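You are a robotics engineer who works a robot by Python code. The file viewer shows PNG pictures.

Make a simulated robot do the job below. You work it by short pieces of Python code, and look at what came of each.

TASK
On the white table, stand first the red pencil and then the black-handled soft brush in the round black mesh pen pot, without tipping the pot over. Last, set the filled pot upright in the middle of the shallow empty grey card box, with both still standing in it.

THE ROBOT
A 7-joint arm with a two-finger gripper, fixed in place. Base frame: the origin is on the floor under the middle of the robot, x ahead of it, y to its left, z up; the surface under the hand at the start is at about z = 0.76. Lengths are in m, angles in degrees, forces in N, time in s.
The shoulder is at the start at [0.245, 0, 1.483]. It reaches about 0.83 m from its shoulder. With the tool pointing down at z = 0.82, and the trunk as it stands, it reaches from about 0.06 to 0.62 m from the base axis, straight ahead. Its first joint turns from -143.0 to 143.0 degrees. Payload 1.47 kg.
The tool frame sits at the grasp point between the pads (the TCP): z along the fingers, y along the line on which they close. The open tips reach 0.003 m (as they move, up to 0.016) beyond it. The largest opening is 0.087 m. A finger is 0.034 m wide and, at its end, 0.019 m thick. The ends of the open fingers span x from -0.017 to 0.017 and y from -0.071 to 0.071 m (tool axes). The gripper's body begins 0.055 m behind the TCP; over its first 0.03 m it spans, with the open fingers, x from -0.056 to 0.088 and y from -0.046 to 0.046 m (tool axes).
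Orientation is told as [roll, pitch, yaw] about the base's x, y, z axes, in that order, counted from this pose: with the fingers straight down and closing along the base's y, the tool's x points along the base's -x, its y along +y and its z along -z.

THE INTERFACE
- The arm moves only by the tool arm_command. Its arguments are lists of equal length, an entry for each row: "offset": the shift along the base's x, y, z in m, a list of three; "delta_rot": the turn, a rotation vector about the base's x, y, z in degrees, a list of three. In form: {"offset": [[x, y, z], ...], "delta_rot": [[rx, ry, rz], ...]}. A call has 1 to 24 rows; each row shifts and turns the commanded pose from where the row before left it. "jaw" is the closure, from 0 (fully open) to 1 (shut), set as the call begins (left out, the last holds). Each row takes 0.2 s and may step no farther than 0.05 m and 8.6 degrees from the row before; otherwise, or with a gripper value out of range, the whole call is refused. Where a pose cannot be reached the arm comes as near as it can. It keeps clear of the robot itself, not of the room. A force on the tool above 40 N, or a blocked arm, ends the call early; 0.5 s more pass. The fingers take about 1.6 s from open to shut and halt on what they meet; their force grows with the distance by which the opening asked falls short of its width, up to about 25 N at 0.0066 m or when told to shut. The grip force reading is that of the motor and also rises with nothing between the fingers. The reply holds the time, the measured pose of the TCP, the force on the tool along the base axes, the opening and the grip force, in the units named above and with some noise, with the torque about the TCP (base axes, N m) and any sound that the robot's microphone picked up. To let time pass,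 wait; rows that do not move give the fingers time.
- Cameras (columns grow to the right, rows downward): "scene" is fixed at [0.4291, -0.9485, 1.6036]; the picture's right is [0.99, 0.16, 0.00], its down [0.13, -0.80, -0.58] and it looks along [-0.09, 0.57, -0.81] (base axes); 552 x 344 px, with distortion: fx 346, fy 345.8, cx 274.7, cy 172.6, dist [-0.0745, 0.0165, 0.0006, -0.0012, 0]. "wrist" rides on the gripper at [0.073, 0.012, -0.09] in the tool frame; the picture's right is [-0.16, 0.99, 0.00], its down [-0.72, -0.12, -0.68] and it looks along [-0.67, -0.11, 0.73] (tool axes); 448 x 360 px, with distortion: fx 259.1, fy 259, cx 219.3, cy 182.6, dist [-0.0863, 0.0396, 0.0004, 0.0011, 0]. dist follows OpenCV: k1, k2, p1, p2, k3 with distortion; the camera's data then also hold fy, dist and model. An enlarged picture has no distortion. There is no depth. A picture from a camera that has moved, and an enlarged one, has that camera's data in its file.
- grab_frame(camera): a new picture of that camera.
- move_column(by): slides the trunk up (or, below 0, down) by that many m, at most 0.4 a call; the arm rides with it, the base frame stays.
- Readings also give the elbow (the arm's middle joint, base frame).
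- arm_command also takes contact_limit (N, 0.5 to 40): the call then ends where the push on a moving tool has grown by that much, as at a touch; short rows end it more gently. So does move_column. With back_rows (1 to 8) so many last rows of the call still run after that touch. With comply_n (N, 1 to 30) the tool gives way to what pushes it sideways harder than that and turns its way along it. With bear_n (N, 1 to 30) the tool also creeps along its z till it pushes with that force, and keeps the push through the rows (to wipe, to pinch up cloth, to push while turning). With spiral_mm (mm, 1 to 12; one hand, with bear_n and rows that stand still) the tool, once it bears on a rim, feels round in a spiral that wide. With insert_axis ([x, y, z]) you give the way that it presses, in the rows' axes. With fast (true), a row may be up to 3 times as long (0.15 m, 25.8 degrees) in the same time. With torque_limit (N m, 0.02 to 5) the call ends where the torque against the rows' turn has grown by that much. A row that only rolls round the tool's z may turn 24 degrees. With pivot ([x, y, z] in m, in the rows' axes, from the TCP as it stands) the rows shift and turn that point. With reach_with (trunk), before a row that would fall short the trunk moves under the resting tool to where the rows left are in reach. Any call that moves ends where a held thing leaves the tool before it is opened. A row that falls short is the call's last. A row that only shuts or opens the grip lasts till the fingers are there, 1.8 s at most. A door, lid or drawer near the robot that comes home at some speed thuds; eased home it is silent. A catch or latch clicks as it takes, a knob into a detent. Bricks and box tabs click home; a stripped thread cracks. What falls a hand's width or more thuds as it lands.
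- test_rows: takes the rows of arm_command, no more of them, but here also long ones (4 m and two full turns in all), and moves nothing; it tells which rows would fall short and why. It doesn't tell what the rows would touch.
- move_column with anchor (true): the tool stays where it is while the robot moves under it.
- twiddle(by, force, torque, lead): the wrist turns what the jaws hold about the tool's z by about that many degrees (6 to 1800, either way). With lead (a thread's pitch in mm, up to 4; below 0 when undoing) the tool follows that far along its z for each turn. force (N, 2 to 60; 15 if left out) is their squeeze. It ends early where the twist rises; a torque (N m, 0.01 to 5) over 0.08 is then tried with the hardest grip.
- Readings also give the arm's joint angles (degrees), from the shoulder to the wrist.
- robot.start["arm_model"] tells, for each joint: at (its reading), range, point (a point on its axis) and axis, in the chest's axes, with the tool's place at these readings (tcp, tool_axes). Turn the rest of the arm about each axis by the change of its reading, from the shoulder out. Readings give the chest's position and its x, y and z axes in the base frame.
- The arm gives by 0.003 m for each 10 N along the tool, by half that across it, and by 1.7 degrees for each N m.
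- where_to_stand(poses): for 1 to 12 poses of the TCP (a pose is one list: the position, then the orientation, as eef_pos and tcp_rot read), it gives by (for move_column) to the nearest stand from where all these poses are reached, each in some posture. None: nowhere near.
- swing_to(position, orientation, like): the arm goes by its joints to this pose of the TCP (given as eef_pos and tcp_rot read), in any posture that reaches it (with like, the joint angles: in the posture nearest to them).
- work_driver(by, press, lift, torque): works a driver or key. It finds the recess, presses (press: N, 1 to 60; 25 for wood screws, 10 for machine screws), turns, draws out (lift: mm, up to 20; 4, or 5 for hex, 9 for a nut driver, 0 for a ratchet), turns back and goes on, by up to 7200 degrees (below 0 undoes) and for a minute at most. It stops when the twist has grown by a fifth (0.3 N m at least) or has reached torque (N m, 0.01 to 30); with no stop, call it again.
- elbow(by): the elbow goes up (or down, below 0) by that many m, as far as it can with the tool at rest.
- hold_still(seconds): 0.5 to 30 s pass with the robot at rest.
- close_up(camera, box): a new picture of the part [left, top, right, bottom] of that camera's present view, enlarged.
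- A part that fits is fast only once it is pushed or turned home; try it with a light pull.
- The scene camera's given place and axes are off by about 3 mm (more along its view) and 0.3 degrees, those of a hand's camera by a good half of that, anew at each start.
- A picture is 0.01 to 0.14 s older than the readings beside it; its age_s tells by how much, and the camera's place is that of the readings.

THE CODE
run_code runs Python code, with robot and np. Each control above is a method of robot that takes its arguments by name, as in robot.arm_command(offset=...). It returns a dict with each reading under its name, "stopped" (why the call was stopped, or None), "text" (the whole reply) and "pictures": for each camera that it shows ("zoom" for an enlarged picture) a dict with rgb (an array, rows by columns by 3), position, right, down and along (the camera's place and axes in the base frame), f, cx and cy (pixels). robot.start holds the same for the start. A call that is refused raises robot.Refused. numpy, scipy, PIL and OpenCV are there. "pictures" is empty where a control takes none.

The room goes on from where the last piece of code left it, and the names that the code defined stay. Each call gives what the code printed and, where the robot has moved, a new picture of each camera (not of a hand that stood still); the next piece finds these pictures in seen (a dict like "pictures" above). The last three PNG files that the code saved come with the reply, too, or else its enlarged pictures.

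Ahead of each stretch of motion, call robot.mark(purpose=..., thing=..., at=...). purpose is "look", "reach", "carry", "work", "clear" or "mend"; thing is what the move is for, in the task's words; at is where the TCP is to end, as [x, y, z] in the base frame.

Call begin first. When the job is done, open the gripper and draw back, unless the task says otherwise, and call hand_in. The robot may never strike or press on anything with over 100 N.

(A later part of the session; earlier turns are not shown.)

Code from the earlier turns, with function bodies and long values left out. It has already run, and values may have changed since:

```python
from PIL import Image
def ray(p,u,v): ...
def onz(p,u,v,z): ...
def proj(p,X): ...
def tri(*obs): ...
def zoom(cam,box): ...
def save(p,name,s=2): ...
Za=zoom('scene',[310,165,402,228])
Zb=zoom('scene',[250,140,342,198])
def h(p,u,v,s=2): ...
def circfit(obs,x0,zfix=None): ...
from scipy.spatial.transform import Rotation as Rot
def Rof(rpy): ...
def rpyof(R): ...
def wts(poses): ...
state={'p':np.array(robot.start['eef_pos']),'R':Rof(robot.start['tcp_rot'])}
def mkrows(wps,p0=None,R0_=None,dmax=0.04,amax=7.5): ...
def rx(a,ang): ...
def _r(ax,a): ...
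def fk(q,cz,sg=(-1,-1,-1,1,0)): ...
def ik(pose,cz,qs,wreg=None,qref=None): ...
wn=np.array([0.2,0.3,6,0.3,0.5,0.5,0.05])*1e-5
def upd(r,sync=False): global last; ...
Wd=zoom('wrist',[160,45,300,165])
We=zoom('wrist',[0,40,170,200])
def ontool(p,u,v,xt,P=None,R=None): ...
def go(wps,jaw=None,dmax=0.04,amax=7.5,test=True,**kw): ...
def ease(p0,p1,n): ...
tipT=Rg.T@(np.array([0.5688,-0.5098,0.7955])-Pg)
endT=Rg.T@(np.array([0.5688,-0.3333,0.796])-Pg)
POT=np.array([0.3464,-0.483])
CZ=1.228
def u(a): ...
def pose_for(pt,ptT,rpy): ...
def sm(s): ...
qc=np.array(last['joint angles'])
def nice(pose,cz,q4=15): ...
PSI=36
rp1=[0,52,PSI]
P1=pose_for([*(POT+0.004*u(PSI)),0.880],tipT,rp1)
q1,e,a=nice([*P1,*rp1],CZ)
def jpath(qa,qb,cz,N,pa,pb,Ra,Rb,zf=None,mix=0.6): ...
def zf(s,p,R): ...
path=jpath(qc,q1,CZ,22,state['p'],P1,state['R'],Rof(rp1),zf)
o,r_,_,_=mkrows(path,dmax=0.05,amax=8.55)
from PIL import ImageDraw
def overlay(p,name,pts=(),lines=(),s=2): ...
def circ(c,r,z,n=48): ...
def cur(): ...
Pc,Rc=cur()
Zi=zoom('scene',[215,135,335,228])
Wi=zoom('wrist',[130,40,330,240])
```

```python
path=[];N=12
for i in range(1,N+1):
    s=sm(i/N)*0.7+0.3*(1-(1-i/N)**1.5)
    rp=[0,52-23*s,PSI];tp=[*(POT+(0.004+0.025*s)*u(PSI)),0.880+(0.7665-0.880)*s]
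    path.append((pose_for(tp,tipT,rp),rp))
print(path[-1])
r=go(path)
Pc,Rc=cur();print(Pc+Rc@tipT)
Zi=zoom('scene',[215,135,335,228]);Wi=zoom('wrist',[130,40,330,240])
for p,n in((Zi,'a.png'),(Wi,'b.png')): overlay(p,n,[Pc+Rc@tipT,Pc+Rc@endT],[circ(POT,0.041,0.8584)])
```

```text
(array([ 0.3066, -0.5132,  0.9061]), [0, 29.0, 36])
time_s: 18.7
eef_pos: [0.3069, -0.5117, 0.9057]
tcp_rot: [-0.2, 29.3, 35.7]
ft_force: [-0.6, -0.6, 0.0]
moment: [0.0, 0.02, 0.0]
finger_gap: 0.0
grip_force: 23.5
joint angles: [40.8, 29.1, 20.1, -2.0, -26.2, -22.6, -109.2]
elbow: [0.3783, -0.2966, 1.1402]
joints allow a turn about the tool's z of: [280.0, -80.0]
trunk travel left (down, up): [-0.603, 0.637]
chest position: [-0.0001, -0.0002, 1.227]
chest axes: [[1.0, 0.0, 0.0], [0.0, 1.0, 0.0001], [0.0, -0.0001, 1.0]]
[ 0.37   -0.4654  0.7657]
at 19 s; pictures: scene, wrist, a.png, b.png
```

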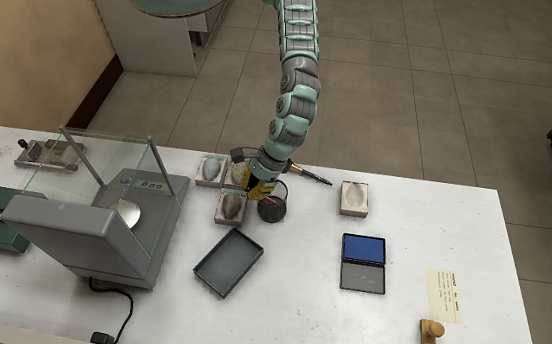

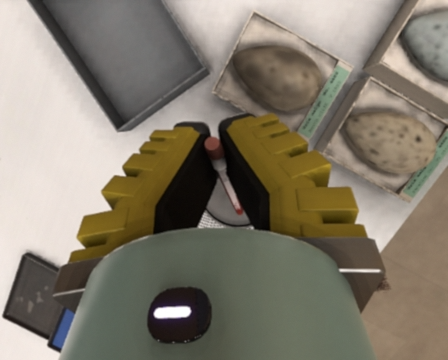

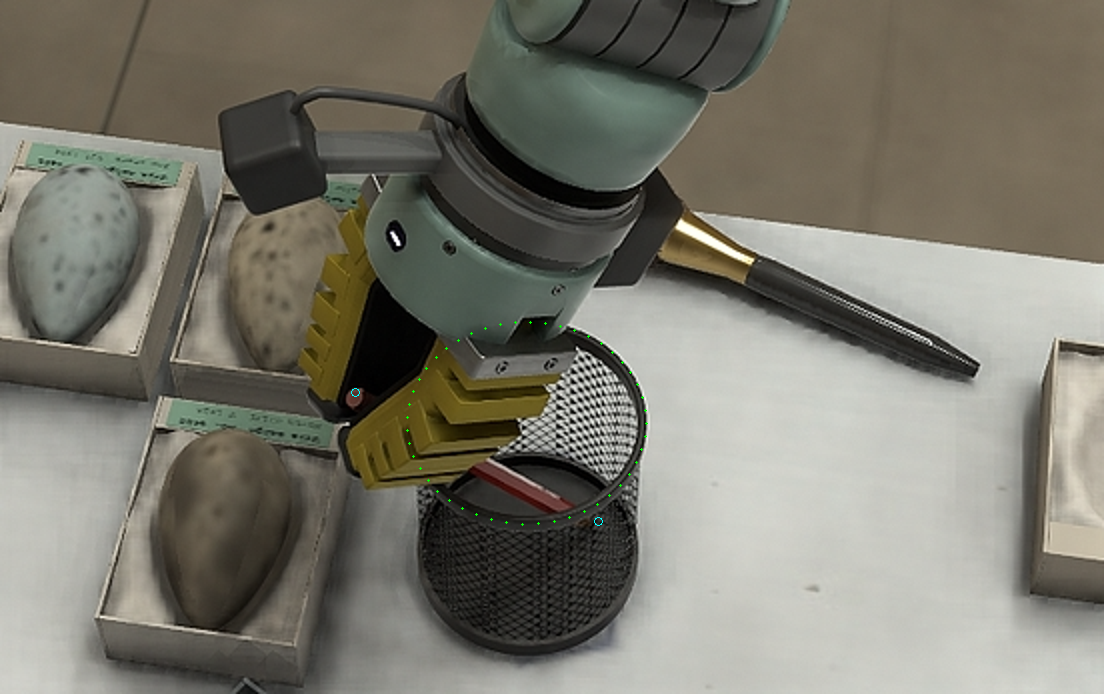

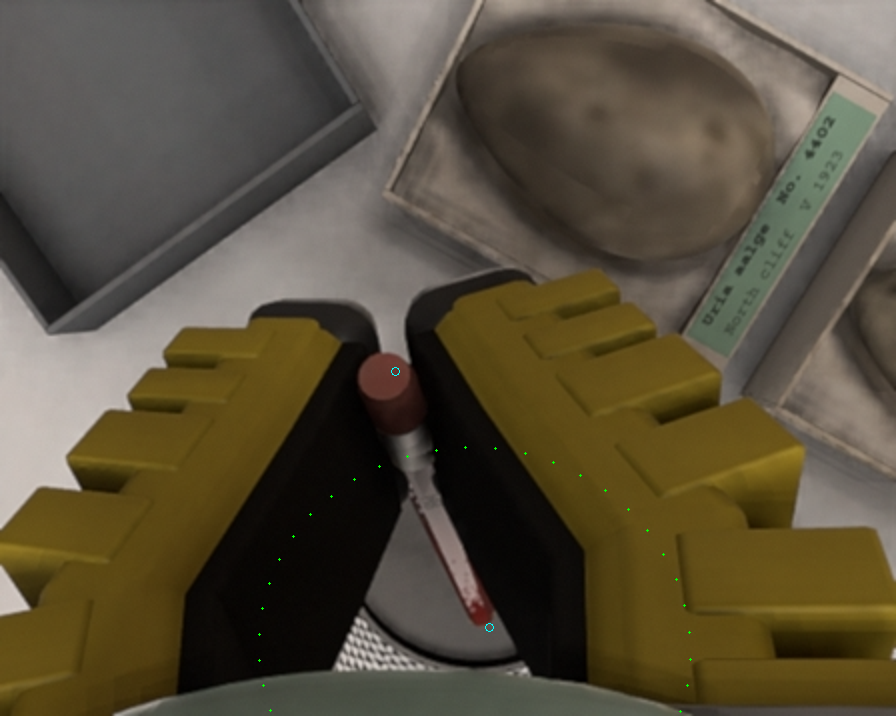

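```python
robot.mark(purpose='clear',thing='red pencil',at=[0.327,-0.497,0.95])
r=upd(robot.arm_command(offset=[[0,0,0]],delta_rot=[[0,0,0]],jaw=0.55))
Zi=zoom('scene',[215,135,335,228]);save(Zi,'a.png')
BPre=np.array([0.372,-0.336,0.85]);rpB=[0,-22,-17]
qb,e,a=nice([*BPre,*rpB],CZ);print(qb.round(0),e)
back=-state['R'][:,2]
Pr=state['p']+0.045*back
qr,e,a=ik([*Pr,state['R']],CZ,np.array(last['joint angles']))
def zf2(s,p,R):
    p=p.copy();p[2]=max(p[2],0.85+(Pr[2]+0.01-0.85)*(1-sm(np.clip((s-0.35)/0.65,0,1))));return p
path=[(state['p']+0.015*back,state['R']),(Pr,state['R'])]+jpath(qr,qb,CZ,14,Pr,BPre,state['R'],Rof(rpB),zf2)
for p,R in path:print(p,rpyof(R).round(0))
o,r_,_,_=mkrows(path);print(len(o));print(robot.test_rows(offset=o,delta_rot=r_)['text'])
```

```text
time_s: 19.6
eef_pos: [0.307, -0.5117, 0.9058]
tcp_rot: [-0.2, 29.3, 35.7]
ft_force: [0.0, -0.1, 0.1]
mean force: [0.05, 0.05, -0.03]
moment: [-0.01, -0.03, -0.02]
finger_gap: 0.0409
grip_force: 3.9
joint angles: [40.7, 29.1, 20.2, -2.0, -26.2, -22.6, -109.2]
elbow: [0.3797, -0.3003, 1.1351]
joints allow a turn about the tool's z of: [280.0, -80.0]
trunk travel left (down, up): [-0.603, 0.637]
chest position: [-0.0001, -0.0002, 1.227]
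chest axes: [[1.0, 0.0, 0.0], [0.0, 1.0, 0.0], [0.0, 0.0, 1.0]]
[ 80.   6.  10.  29.  45. -39. -40.] 9.686066752073143e-06
[ 0.3125 -0.509   0.9192] [ 0. 29. 36.]
[ 0.3243 -0.5004  0.9454] [ 0. 29. 36.]
[ 0.3159 -0.5071  0.9554] [-3. 29. 30.]
[ 0.3061 -0.5153  0.9554] [-7. 28. 23.]
[ 0.2972 -0.5235  0.9554] [-12.  26.  15.]
[ 0.2911 -0.5298  0.9554] [-17.  23.   8.]
[ 0.2893 -0.5323  0.9554] [-20.  18.   2.]
[ 0.2922 -0.529   0.9531] [-22.  13.  -3.]
[ 0.2994 -0.5182  0.9412] [-22.   7.  -6.]
[ 0.3101 -0.4995  0.9224] [-20.   1.  -8.]
[ 0.3228 -0.4738  0.901 ] [-17.  -5. -10.]
[ 0.3359 -0.4433  0.881 ] [-13. -10. -11.]
[ 0.3482 -0.411   0.8654] [ -9. -15. -13.]
[ 0.3586 -0.3805  0.8555] [ -6. -18. -15.]
[ 0.3666 -0.3547  0.851 ] [ -2. -20. -16.]
[ 0.372 -0.336  0.85 ] [  0. -22. -17.]
17
every row is in reach
at 20 s; pictures: scene, wrist, a.png
```

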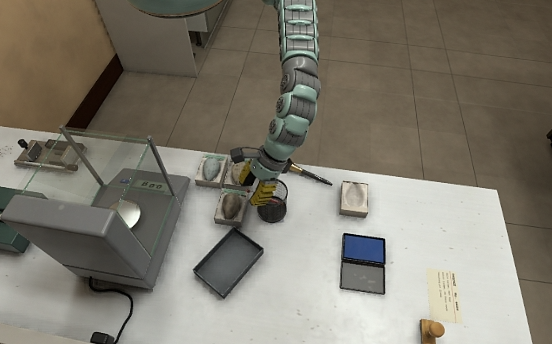

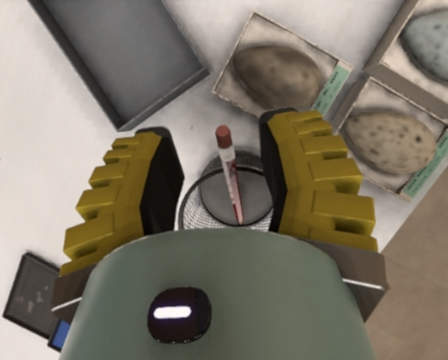

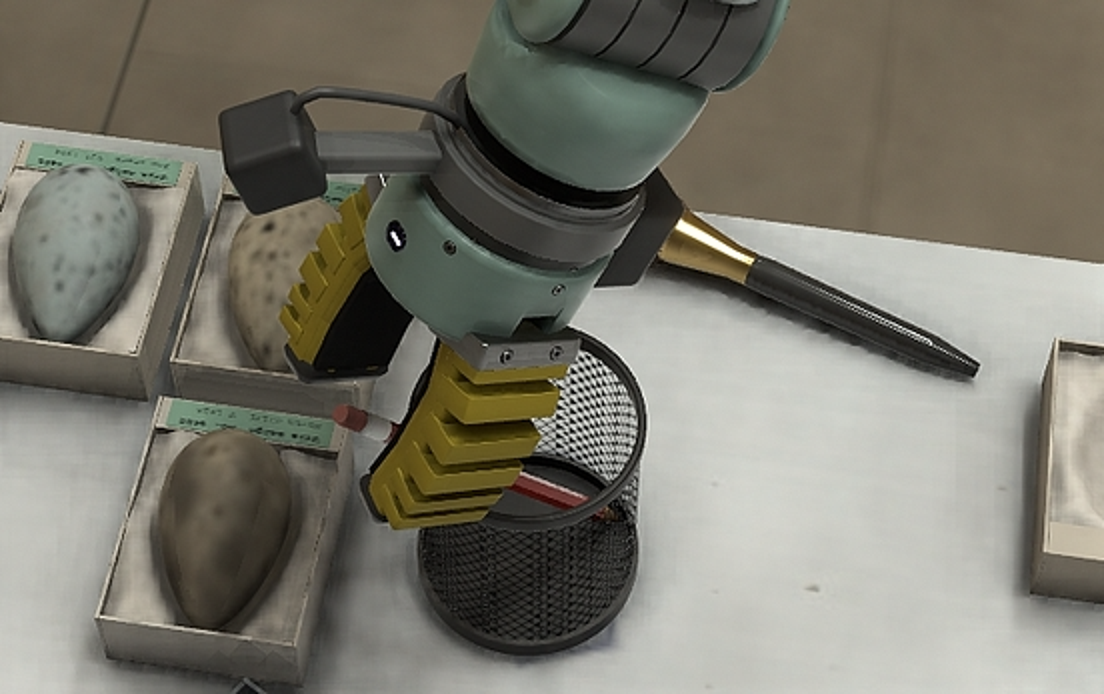

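```python
def bez(P,n,mix=0.6):
    P=np.array(P,float);out=[]
    for i in range(1,n+1):
        t=i/n;s=(1-mix)*t+mix*sm(t);Q=P.copy()
        while len(Q)>1:Q=Q[:-1]*(1-s)+Q[1:]*s
        out.append((s,Q[0]))
    return out
p0=state['p'].copy();rp0=np.array([0,29,36.])
BPre=np.array([0.376,-0.3375,0.84])
path=[]
for s,p in bez([p0,p0+0.085*back,[0.35,-0.345,0.93],BPre],16):
    k=sm(np.clip((s-0.08)/0.92,0,1))*0.5+0.5*np.clip((s-0.08)/0.92,0,1)
    rp=rp0+(np.array(rpB)-rp0)*k
    rp[0]=-12*np.sin(np.pi*k)
    path.append((p,rp));print(p,rp.round(0))
o,r_,_,_=mkrows(path);print(len(o));print(robot.test_rows(offset=o,delta_rot=r_)['text'])
o,r_,_,_=mkrows(path+[([0.40,-0.345,0.782],rpB)]);print(len(o));print(robot.test_rows(offset=o,delta_rot=r_)['text'])
```

```text
[ 0.3097 -0.5106  0.9128] [-0. 29. 36.]
[ 0.3138 -0.5058  0.9209] [-0. 29. 36.]
[ 0.3186 -0.4982  0.929 ] [-1. 27. 34.]
[ 0.3237 -0.4875  0.9358] [-3. 25. 32.]
[ 0.3289 -0.4737  0.9404] [-6. 21. 28.]
[ 0.3341 -0.4571  0.942 ] [-8. 17. 23.]
[ 0.3391 -0.4385  0.9401] [-10.  12.  18.]
[ 0.3441 -0.4191  0.9347] [-12.   6.  12.]
[ 0.3488 -0.4     0.926 ] [-12.   1.   7.]
[ 0.3535 -0.3824  0.9147] [-10.  -5.   1.]
[ 0.358  -0.3673  0.9015] [ -8. -10.  -4.]
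[ 0.3624 -0.3554  0.8872] [ -6. -14.  -8.]
[ 0.3666 -0.3468  0.873 ] [ -4. -17. -12.]
[ 0.3703 -0.3414  0.8597] [ -2. -19. -14.]
[ 0.3736 -0.3386  0.8484] [ -1. -21. -16.]
[ 0.376  -0.3375  0.84  ] [ -0. -22. -17.]
19
every row is in reach
21
every row is in reach
at 20 s; pictures: scene, wrist
```

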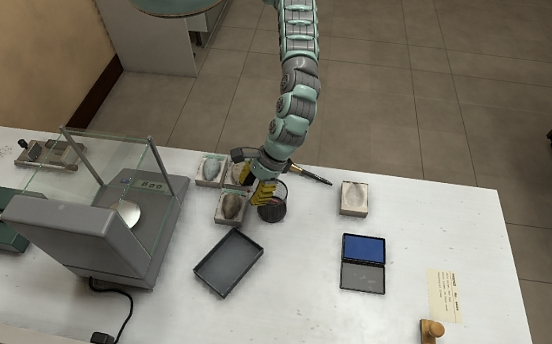

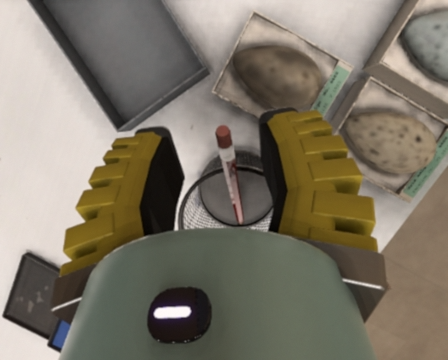

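```python
robot.mark(purpose='reach',thing='black-handled soft brush',at=[0.399,-0.344,0.782])
r=go(path,dmax=0.045,amax=8.5)
Pc,Rc=cur()
Wj=zoom('wrist',[110,30,330,235]);Zj=zoom('scene',[240,130,350,228])
save(Wj,'a.png');save(Zj,'b.png')
```

```text
time_s: 24.3
eef_pos: [0.3776, -0.3385, 0.8396]
tcp_rot: [-0.4, -21.9, -16.9]
ft_force: [0.1, -0.1, -0.7]
moment: [0.02, -0.02, 0.02]
finger_gap: 0.0409
grip_force: 4.9
joint angles: [66.2, 5.1, 26.5, 26.6, 70.1, -32.0, -31.5]
elbow: [0.1963, -0.1947, 1.0018]
joints allow a turn about the tool's z of: [210.0, -140.0]
trunk travel left (down, up): [-0.603, 0.637]
chest position: [0.0002, 0.0001, 1.2276]
chest axes: [[1.0, 0.0, 0.0], [0.0, 1.0, -0.0001], [0.0, 0.0001, 1.0]]
at 24 s; pictures: scene, wrist, a.png, b.png
```

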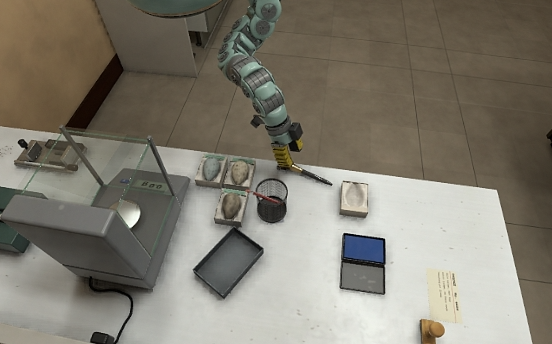

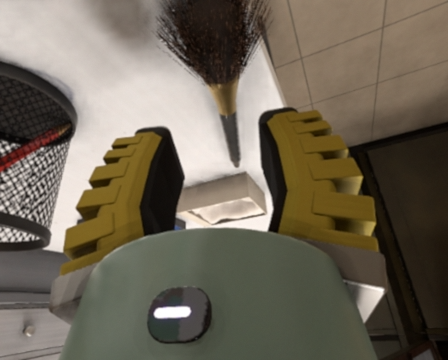

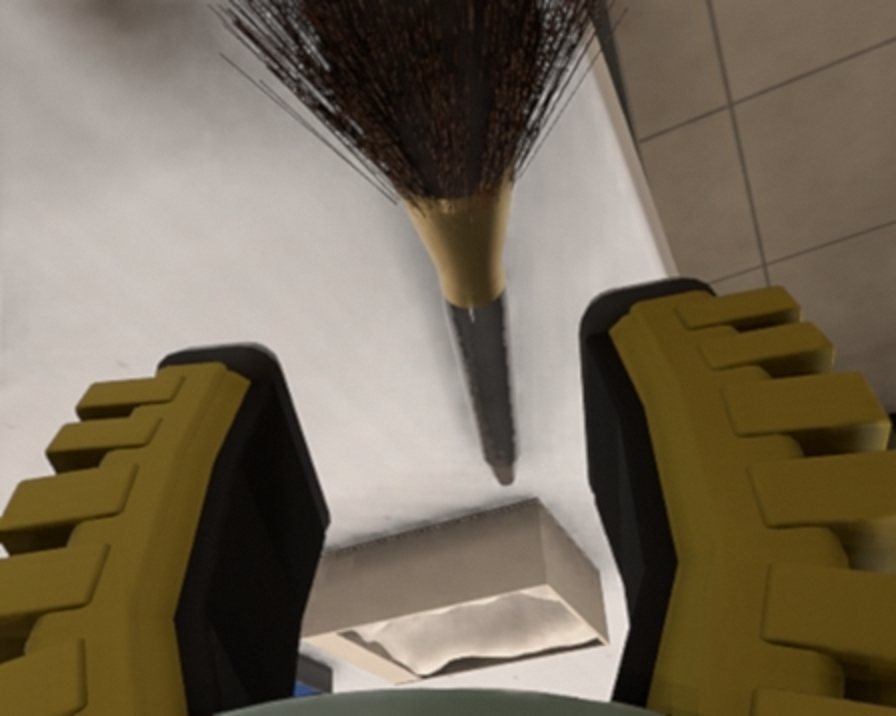

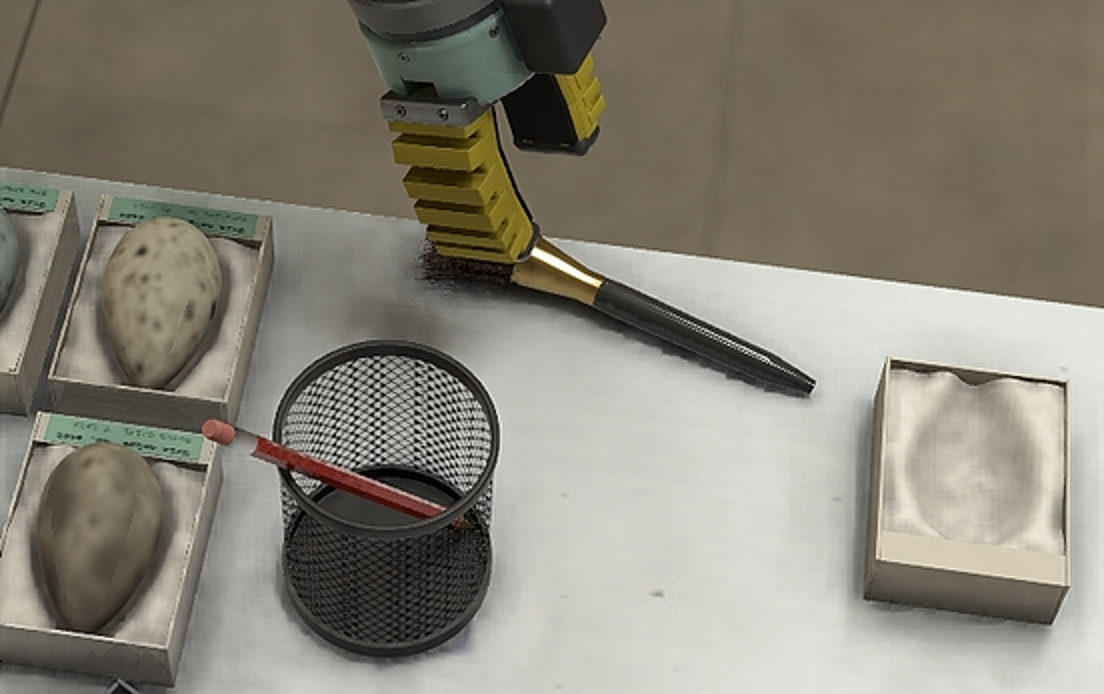

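```python
print('end',tri(h(Zb,984,536),h(Wj,504,480)))
print('fer/handle',tri(h(Zb,619,373),h(Wj,474,293)))
print('fer/bristle',tri(h(Zb,497,318),h(Wj,456,186)))
print('end 2',tri(h(Zb,984,536),h(We,731,184)),'fh',tri(h(Zb,619,373),h(We,194,184)))
print('box corner bottom',tri(h(Wd,146,143),h(Wj,537,498)),'top',tri(h(Za,401,169),h(Wj,546,586)))
print('box bottom on T',onz(*h(Wj,537,498),.76),onz(*h(Wj,537,498),.762))
Wk=zoom('wrist',[0,50,140,260]);save(Wk,'a.png')
```

```text
end (array([ 0.5062, -0.3753,  0.7656]), [0.0005341678455490968, 0.0005341678455490764])
fer/handle (array([ 0.4138, -0.3461,  0.7747]), [0.0007562057268248817, 0.000756205726824671])
fer/bristle (array([ 0.3826, -0.3366,  0.7792]), [0.0016450905436324256, 0.0016450905436323617])
end 2 (array([ 0.5069, -0.3743,  0.7649]), [0.0002933935846387275, 0.00029339358463885786]) fh (array([ 0.4138, -0.3448,  0.7713]), [0.0006319087973655536, 0.0006319087973655973])
box corner bottom (array([ 0.5324, -0.374 ,  0.7598]), [0.00015459854513925767, 0.00015459854513921758]) top (array([ 0.5322, -0.3737,  0.792 ]), [0.0007365238648575671, 0.000736523864857387])
box bottom on T [ 0.5322 -0.3741  0.76  ] [ 0.5285 -0.3729  0.762 ]
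at 24 s; pictures: a.png
```

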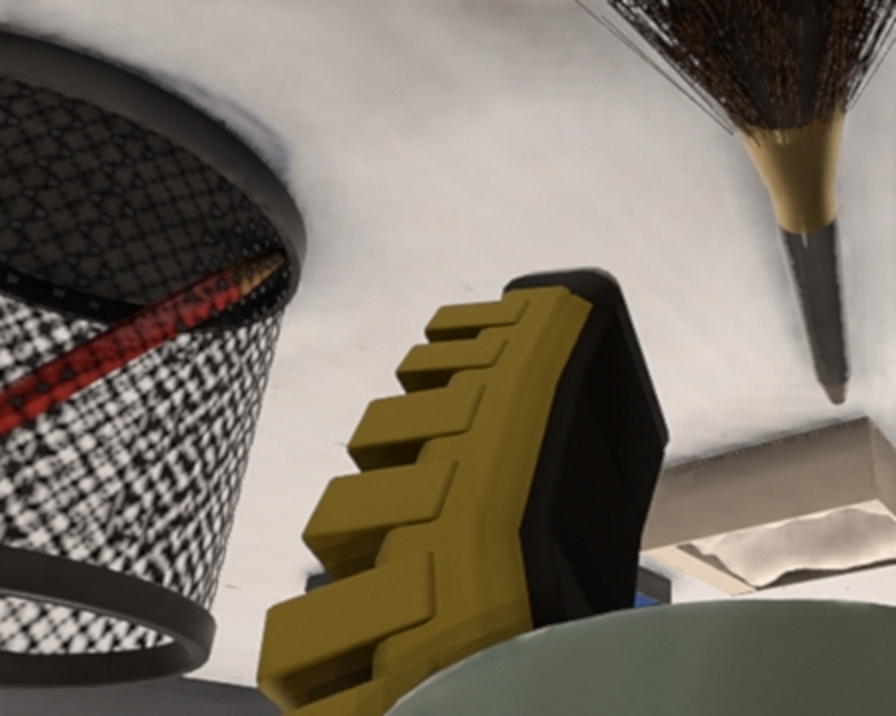

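```python
rpB=[0,-22,-17.6];GB=np.array([0.3968,-0.3404,0.7805])
r=go([(p,rpB) for p in ease(state['p'],GB,6)]+[(GB,rpB)])
Pc,Rc=cur()
Wj2=zoom('wrist',[110,30,330,235]);Zj2=zoom('scene',[255,135,347,200])
save(Wj2,'a.png');save(Zj2,'b.png')
```

```text
time_s: 25.9
eef_pos: [0.3979, -0.3396, 0.7808]
tcp_rot: [-0.3, -21.9, -17.4]
ft_force: [-0.6, -0.7, 0.3]
moment: [0.01, 0.02, 0.01]
finger_gap: 0.0409
grip_force: 3.8
joint angles: [54.4, 3.9, 24.6, 22.5, 62.0, -28.0, -36.2]
elbow: [0.2248, -0.1865, 0.9748]
joints allow a turn about the tool's z of: [260.0, -130.0]
trunk travel left (down, up): [-0.603, 0.637]
chest position: [0.0002, 0.0002, 1.2275]
chest axes: [[1.0, 0.0, 0.0], [0.0, 1.0, 0.0], [0.0, 0.0, 1.0]]
at 26 s; pictures: scene, wrist, a.png, b.png
```

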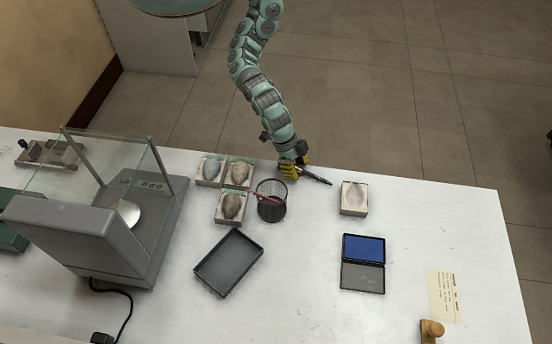

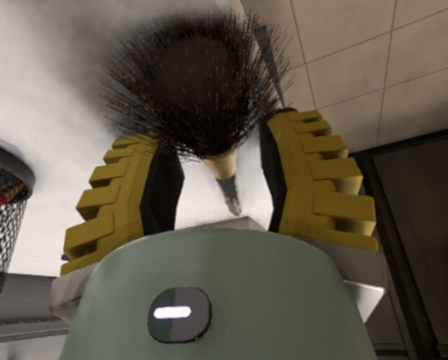

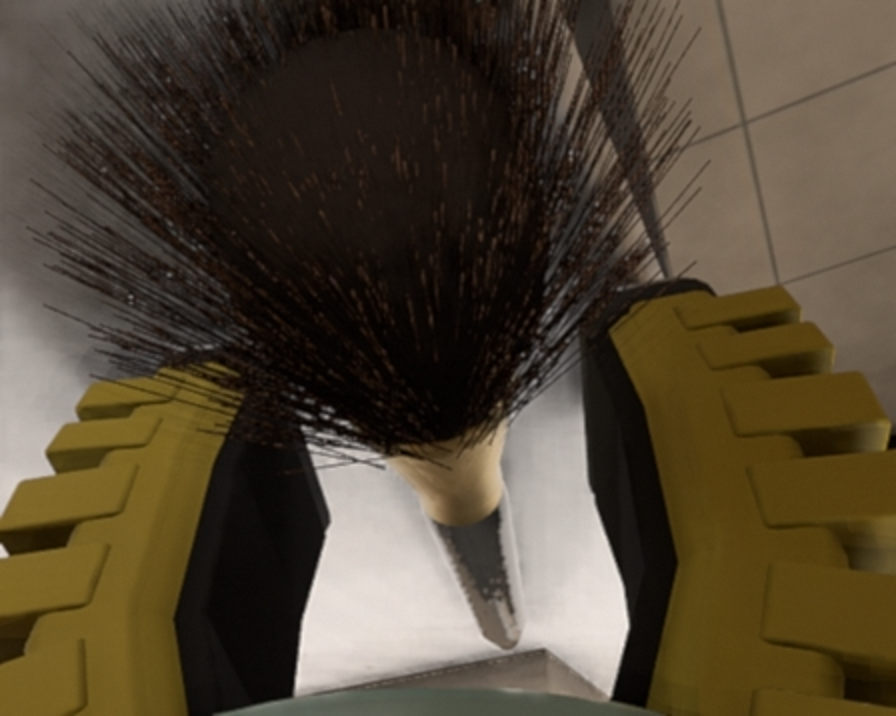

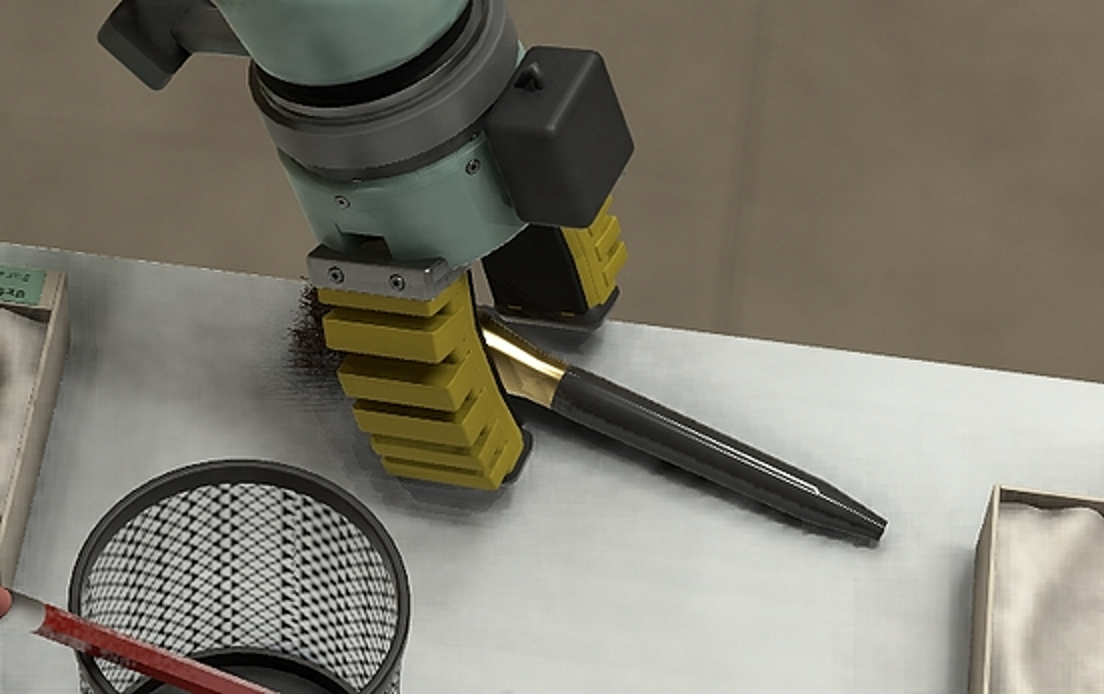

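```python
r=upd(robot.arm_command(offset=[[-0.0007,-0.0003,-0.001]]+[[0,0,0]]*5,delta_rot=[[0,0,0]]*6,jaw=1.0))
state['p']=state['p']+np.array([-0.0007,-0.0003,-0.001])
PgB,RgB=cur()
Wj3=zoom('wrist',[110,30,330,235]);Zj3=zoom('scene',[255,135,347,200])
save(Wj3,'a.png');save(Zj3,'b.png')
```

```text
time_s: 27.2
eef_pos: [0.3986, -0.3403, 0.7807]
tcp_rot: [-0.3, -22.0, -17.4]
ft_force: [0.4, 0.7, 3.4]
mean force: [-0.16, -0.08, 1.61]
moment: [0.02, -0.04, -0.03]
finger_gap: 0.0143
grip_force: 28.5
joint angles: [54.5, 3.9, 24.7, 22.5, 62.1, -28.0, -36.4]
elbow: [0.2192, -0.1854, 0.9758]
joints allow a turn about the tool's z of: [260.0, -130.0]
trunk travel left (down, up): [-0.603, 0.637]
chest position: [0.0004, 0.0001, 1.2276]
chest axes: [[1.0, 0.0, 0.0004], [0.0, 1.0, -0.0001], [-0.0004, 0.0001, 1.0]]
at 27 s; pictures: scene, wrist, a.png, b.png
```

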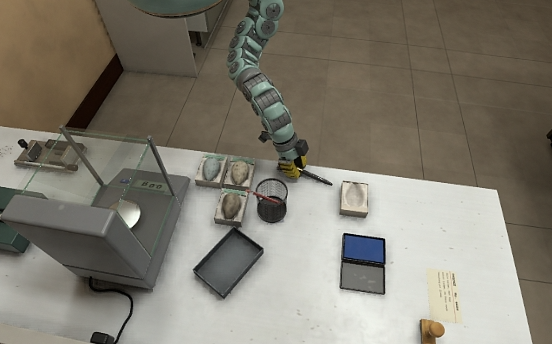

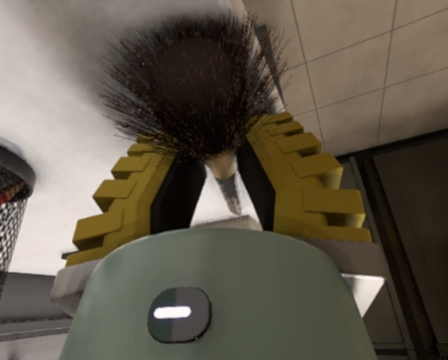

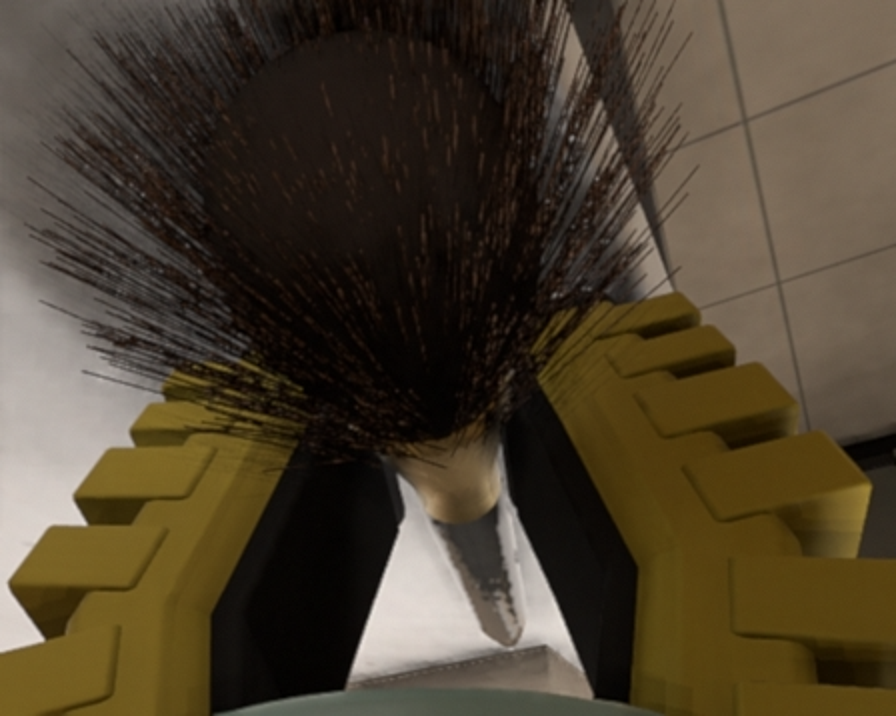

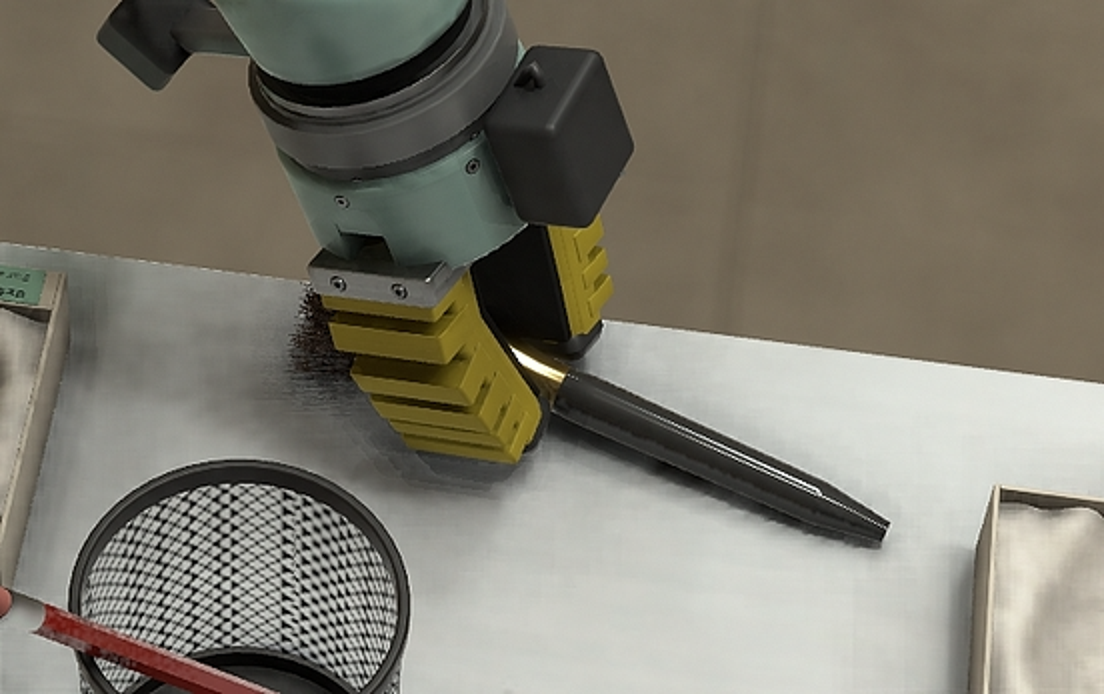

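```python
robot.mark(purpose='carry',thing='black-handled soft brush',at=[0.358,-0.493,0.882])
p0=state['p'].copy()
r=go([(p0+np.array([0,0,0.007]),rpB),(p0+np.array([0,0,0.02]),rpB),(p0+np.array([0,-0.002,0.04]),rpB)])
Wj4=zoom('wrist',[110,30,330,235]);Zj4=zoom('scene',[240,130,350,228])
Wk4=zoom('wrist',[0,50,140,260])
save(Wj4,'a.png');save(Zj4,'b.png');save(Wk4,'c.png')
print('pencil tip',tri(h(Zj,470,524),h(Wk,283,258)))
```

```text
time_s: 28.3
eef_pos: [0.3974, -0.3414, 0.8191]
tcp_rot: [-0.2, -21.9, -17.4]
ft_force: [0.5, -0.6, -0.4]
moment: [-0.01, 0.02, 0.02]
finger_gap: 0.0105
grip_force: 29.2
joint angles: [59.7, 5.0, 25.4, 24.9, 65.1, -30.7, -31.9]
elbow: [0.218, -0.1959, 0.9912]
joints allow a turn about the tool's z of: [260.0, -140.0]
trunk travel left (down, up): [-0.603, 0.637]
chest position: [0.0002, 0.0002, 1.2275]
chest axes: [[1.0, 0.0, 0.0], [0.0, 1.0, 0.0001], [0.0, -0.0001, 1.0]]
pencil tip (array([ 0.3768, -0.4605,  0.7654]), [0.001135003579754419, 0.0011350035797543002])
at 28 s; pictures: scene, wrist, a.png, b.png, c.png
```

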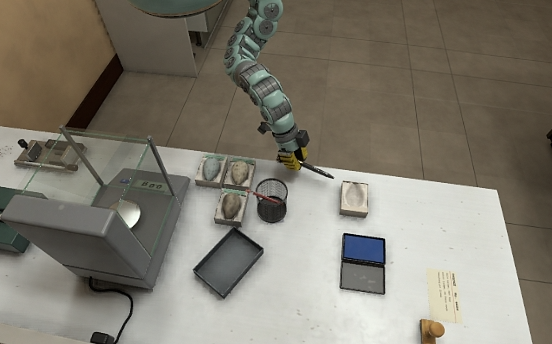

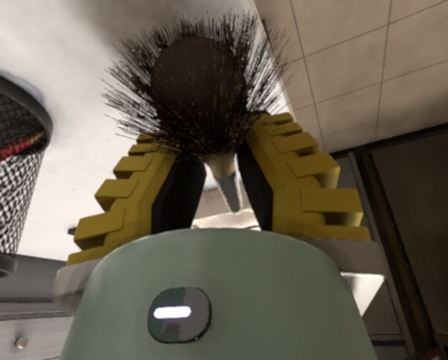

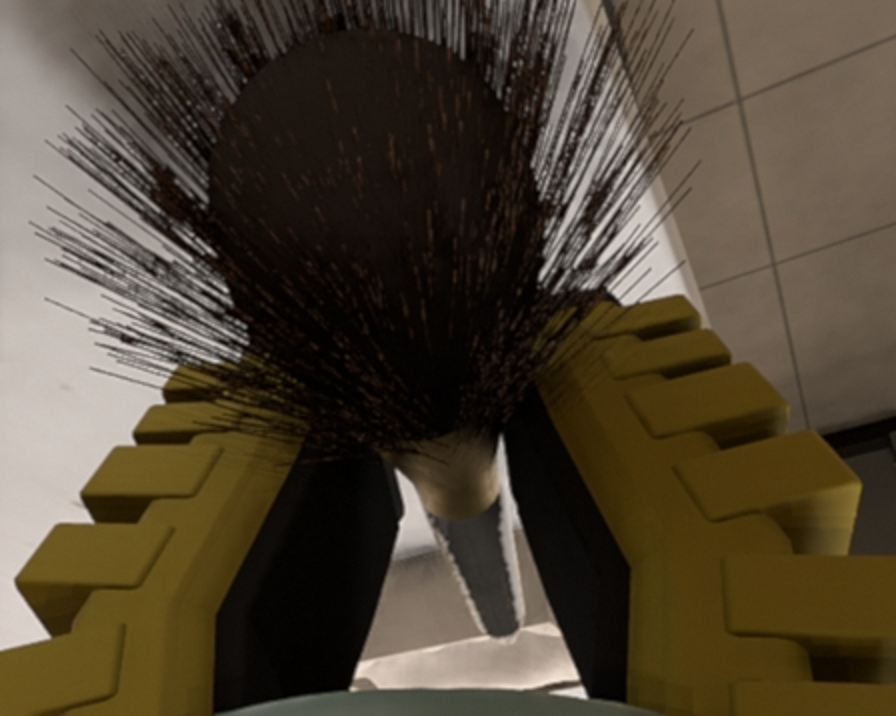

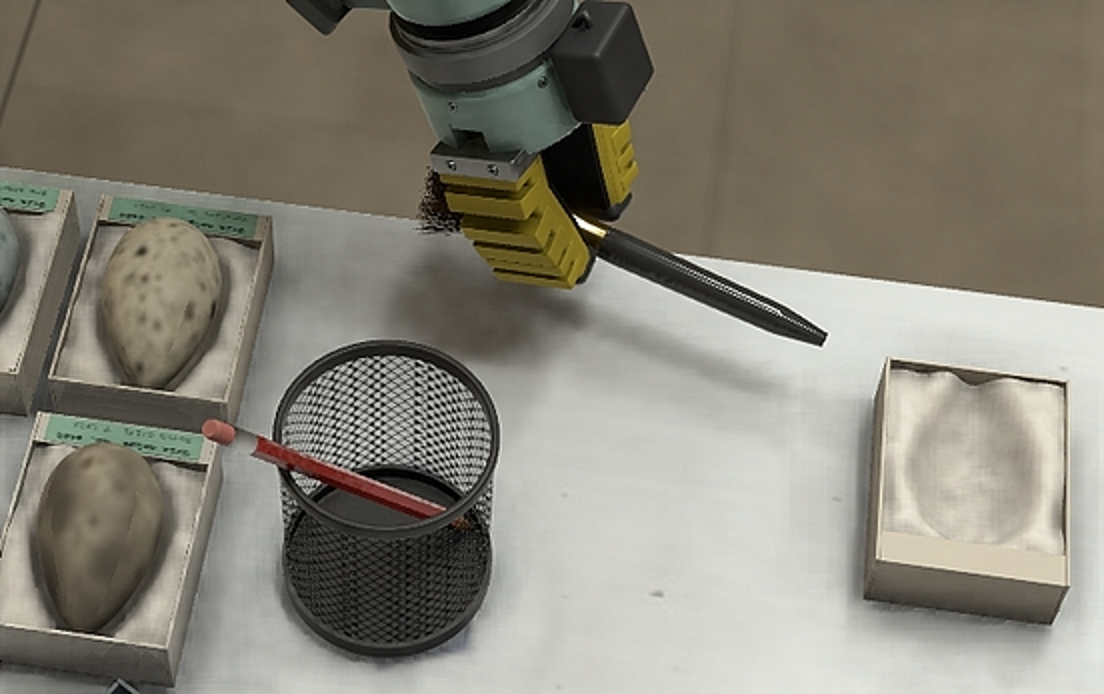

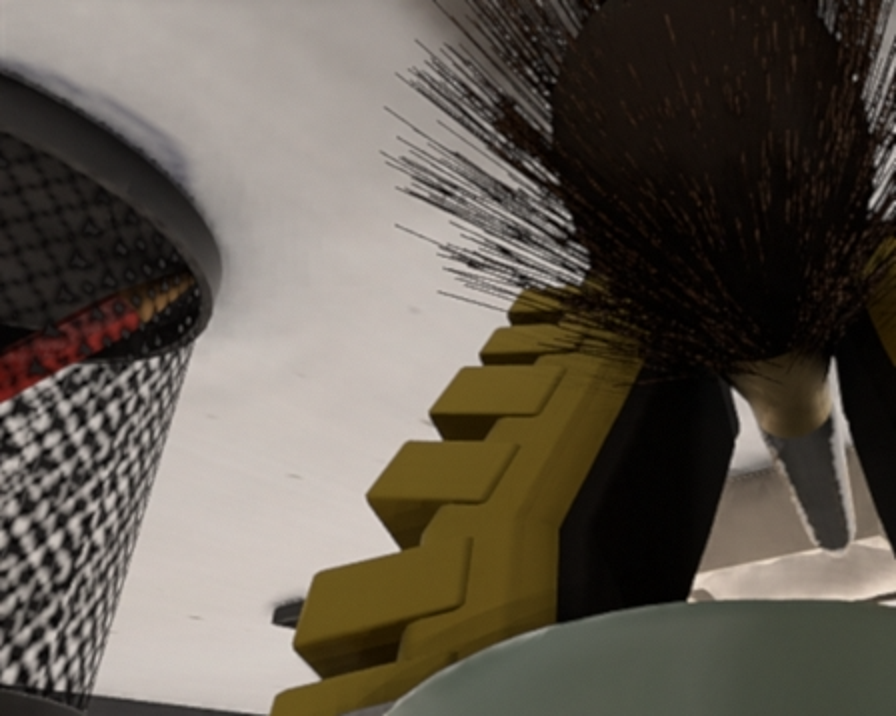

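```python
Pc,Rc=cur()
E,res=tri(h(Zj4,825,339),h(Wj4,503,628));print(E,res)
F,res=tri(h(Zj4,603,236),h(Wj4,463,503));print(F,res)
bE=Rc.T@(E-Pc);bF=Rc.T@(F-Pc);print(bE,bF,np.linalg.norm(bE-bF))
print('at grasp',RgB.T@(np.array([0.5062,-0.3752,0.7655])-PgB),RgB.T@(np.array([0.4138,-0.3458,0.7735])-PgB))
bd=(bF-bE)/np.linalg.norm(bF-bE);print(bd,np.degrees(np.arccos(-bd[2])))
ptip=np.array([0.3768,-0.4605,0.764])
o_,d_=ray(*h(Zj4,213,430))
for t in np.arange(0.75,0.9,0.001):
    X=o_+t*d_
    if abs(np.linalg.norm(X-ptip)-0.1775)<0.0006: print(X,np.degrees(np.arctan2(*(X-ptip)[1::-1])),np.degrees(np.arccos((X-ptip)[2]/0.1775)))
print(np.degrees(np.arctan2(*(ptip[:2]-POT)[::-1])),np.linalg.norm(ptip[:2]-POT))
```

```text
[ 0.5056 -0.3766  0.802 ] [0.0012008227882326552, 0.0012008227882324878]
[ 0.4131 -0.3471  0.8144] [0.0003329402283180329, 0.00033294022831799547]
[-0.0991 -0.001   0.0583] [-0.0137 -0.0007  0.0106] 0.09790202589145605
at grasp [-0.0992 -0.0008  0.0565] [-0.0123 -0.0006  0.0127]
[ 0.8731  0.0033 -0.4875] 60.82549810262293
[ 0.2938 -0.5217  0.9083] -143.62611448538627 35.606468624117255
36.50631217507585 0.03782076149418465
at 28 s; pictures: none, as the robot has not moved
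```

```python
AZ=36.4;PSB=40
def potpt(al,lat,z): return np.array([*(POT+al*u(AZ)+lat*u(AZ-90)),z])
rp1=np.array([0,55,PSB]);E1=potpt(0.007,0.016,0.878);P1=pose_for(E1,bE,rp1);print(P1)
p0=state['p'].copy();rp0=np.array(rpB,float)
path=[]
for s,p in bez([p0,p0+[0,-0.015,0.08],P1+[0.005,0.05,0.0],P1],18,mix=0.5):
    rp=rp0+(rp1-rp0)*s;rp[0]=-15*np.sin(np.pi*s)
    path.append((p,rp));e_=p+Rof(rp)@bE;print(p,rp.round(0),e_,round(np.linalg.norm(e_[:2]-POT),3))
def inspath(N=10):
    out=[]
    for i in range(1,N+1):
        s=sm(i/N)*0.7+0.3*(1-(1-i/N)**1.5)
        rp=[0,55-8*s,PSB];out.append((pose_for(potpt(0.007+0.019*s,0.016-0.001*s,0.878+(0.771-0.878)*s),bE,rp),rp))
    return out
o,r_,_,_=mkrows(path,dmax=0.05,amax=8.55);print(len(o));print(robot.test_rows(offset=o,delta_rot=r_)['text'])
o,r_,_,_=mkrows(path[1::2]+inspath()[1::2],dmax=1,amax=90);print(len(o));print(robot.test_rows(offset=o,delta_rot=r_)['text'])
```

```text
[ 0.3539 -0.4968  0.9927]
[ 0.396  -0.3444  0.8273] [ -2. -20. -16.] [ 0.504  -0.3775  0.8055] 0.19
[ 0.3955 -0.3471  0.8371] [ -3. -16. -13.] [ 0.503  -0.3773  0.8093] 0.189
[ 0.3946 -0.3511  0.8488] [ -6. -13. -11.] [ 0.501  -0.3779  0.8141] 0.187
[ 0.3931 -0.3567  0.8619] [-8. -9. -8.] [ 0.4976 -0.3796  0.8197] 0.183
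[ 0.3909 -0.3638  0.8763] [-10.  -4.  -4.] [ 0.4928 -0.3824  0.8261] 0.178
[ 0.3881 -0.3726  0.8913] [-12.   1.  -1.] [ 0.4863 -0.3867  0.8331] 0.17
[ 0.3847 -0.3828  0.9066] [-14.   6.   3.] [ 0.4782 -0.3922  0.8403] 0.16
[ 0.381  -0.3943  0.9217] [-15.  11.   7.] [ 0.4686 -0.399   0.8474] 0.148
[ 0.3769 -0.4066  0.9361] [-15.  16.  11.] [ 0.4576 -0.407   0.8542] 0.135
[ 0.3728 -0.4195  0.9493] [-15.  22.  15.] [ 0.4455 -0.416   0.8603] 0.12
[ 0.3687 -0.4324  0.961 ] [-14.  27.  19.] [ 0.4327 -0.4258  0.8656] 0.104
[ 0.365  -0.445   0.9709] [-12.  32.  23.] [ 0.4196 -0.4362  0.87  ] 0.087
[ 0.3618 -0.4569  0.9788] [-10.  37.  27.] [ 0.4067 -0.4469  0.8734] 0.07
[ 0.3591 -0.4677  0.9847] [-8. 42. 30.] [ 0.3946 -0.4575  0.8758] 0.055
[ 0.357  -0.4772  0.9888] [-6. 46. 33.] [ 0.3838 -0.4677  0.8774] 0.04
[ 0.3555 -0.4853  0.9912] [-3. 49. 36.] [ 0.3746 -0.477   0.8781] 0.029
[ 0.3545 -0.4918  0.9924] [-2. 53. 38.] [ 0.3672 -0.4851  0.8782] 0.021
[ 0.3539 -0.4968  0.9927] [-0. 55. 40.] [ 0.3615 -0.4917  0.878 ] 0.017
18
every row is in reach
14
every row is in reach
at 28 s; pictures: scene, wrist
```

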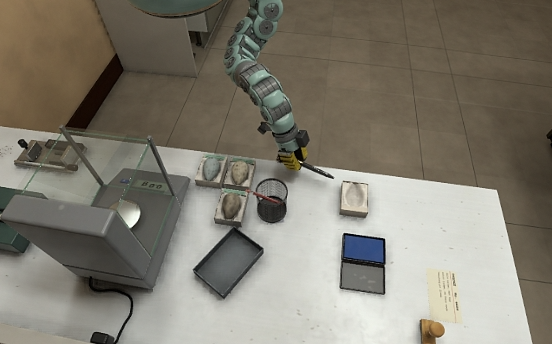

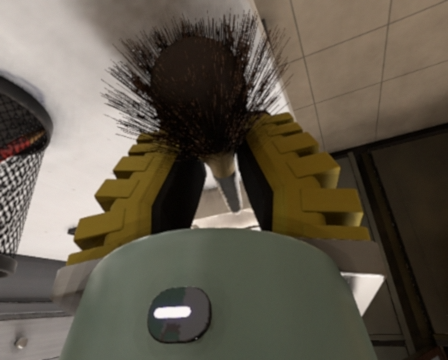

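```python
r=go(path,dmax=0.05,amax=8.55)
Pc,Rc=cur()
Zi=zoom('scene',[215,135,335,228]);Wi=zoom('wrist',[130,60,330,240])
for p,n in((Zi,'a.png'),(Wi,'b.png')): overlay(p,n,[Pc+Rc@bE,Pc+Rc@bF],[circ(POT,0.041,0.8584)])
print(Pc+Rc@bE,E1)
```

```text
time_s: 35.2
eef_pos: [0.3558, -0.497, 0.9919]
tcp_rot: [-0.2, 54.8, 39.8]
ft_force: [-0.2, -0.6, 0.0]
moment: [0.01, -0.01, 0.01]
finger_gap: 0.0105
grip_force: 28.9
joint angles: [84.6, 20.2, -22.7, 10.4, -78.0, -33.5, -105.7]
elbow: [0.4137, -0.2431, 1.0858]
joints allow a turn about the tool's z of: [280.0, -100.0]
trunk travel left (down, up): [-0.603, 0.637]
chest position: [0.0007, 0.0004, 1.2254]
chest axes: [[1.0, 0.0, 0.0], [0.0, 1.0, -0.0001], [0.0, 0.0001, 1.0]]
[ 0.3639 -0.4918  0.8773] [ 0.3615 -0.4917  0.878 ]
at 35 s; pictures: scene, wrist, a.png, b.png
```

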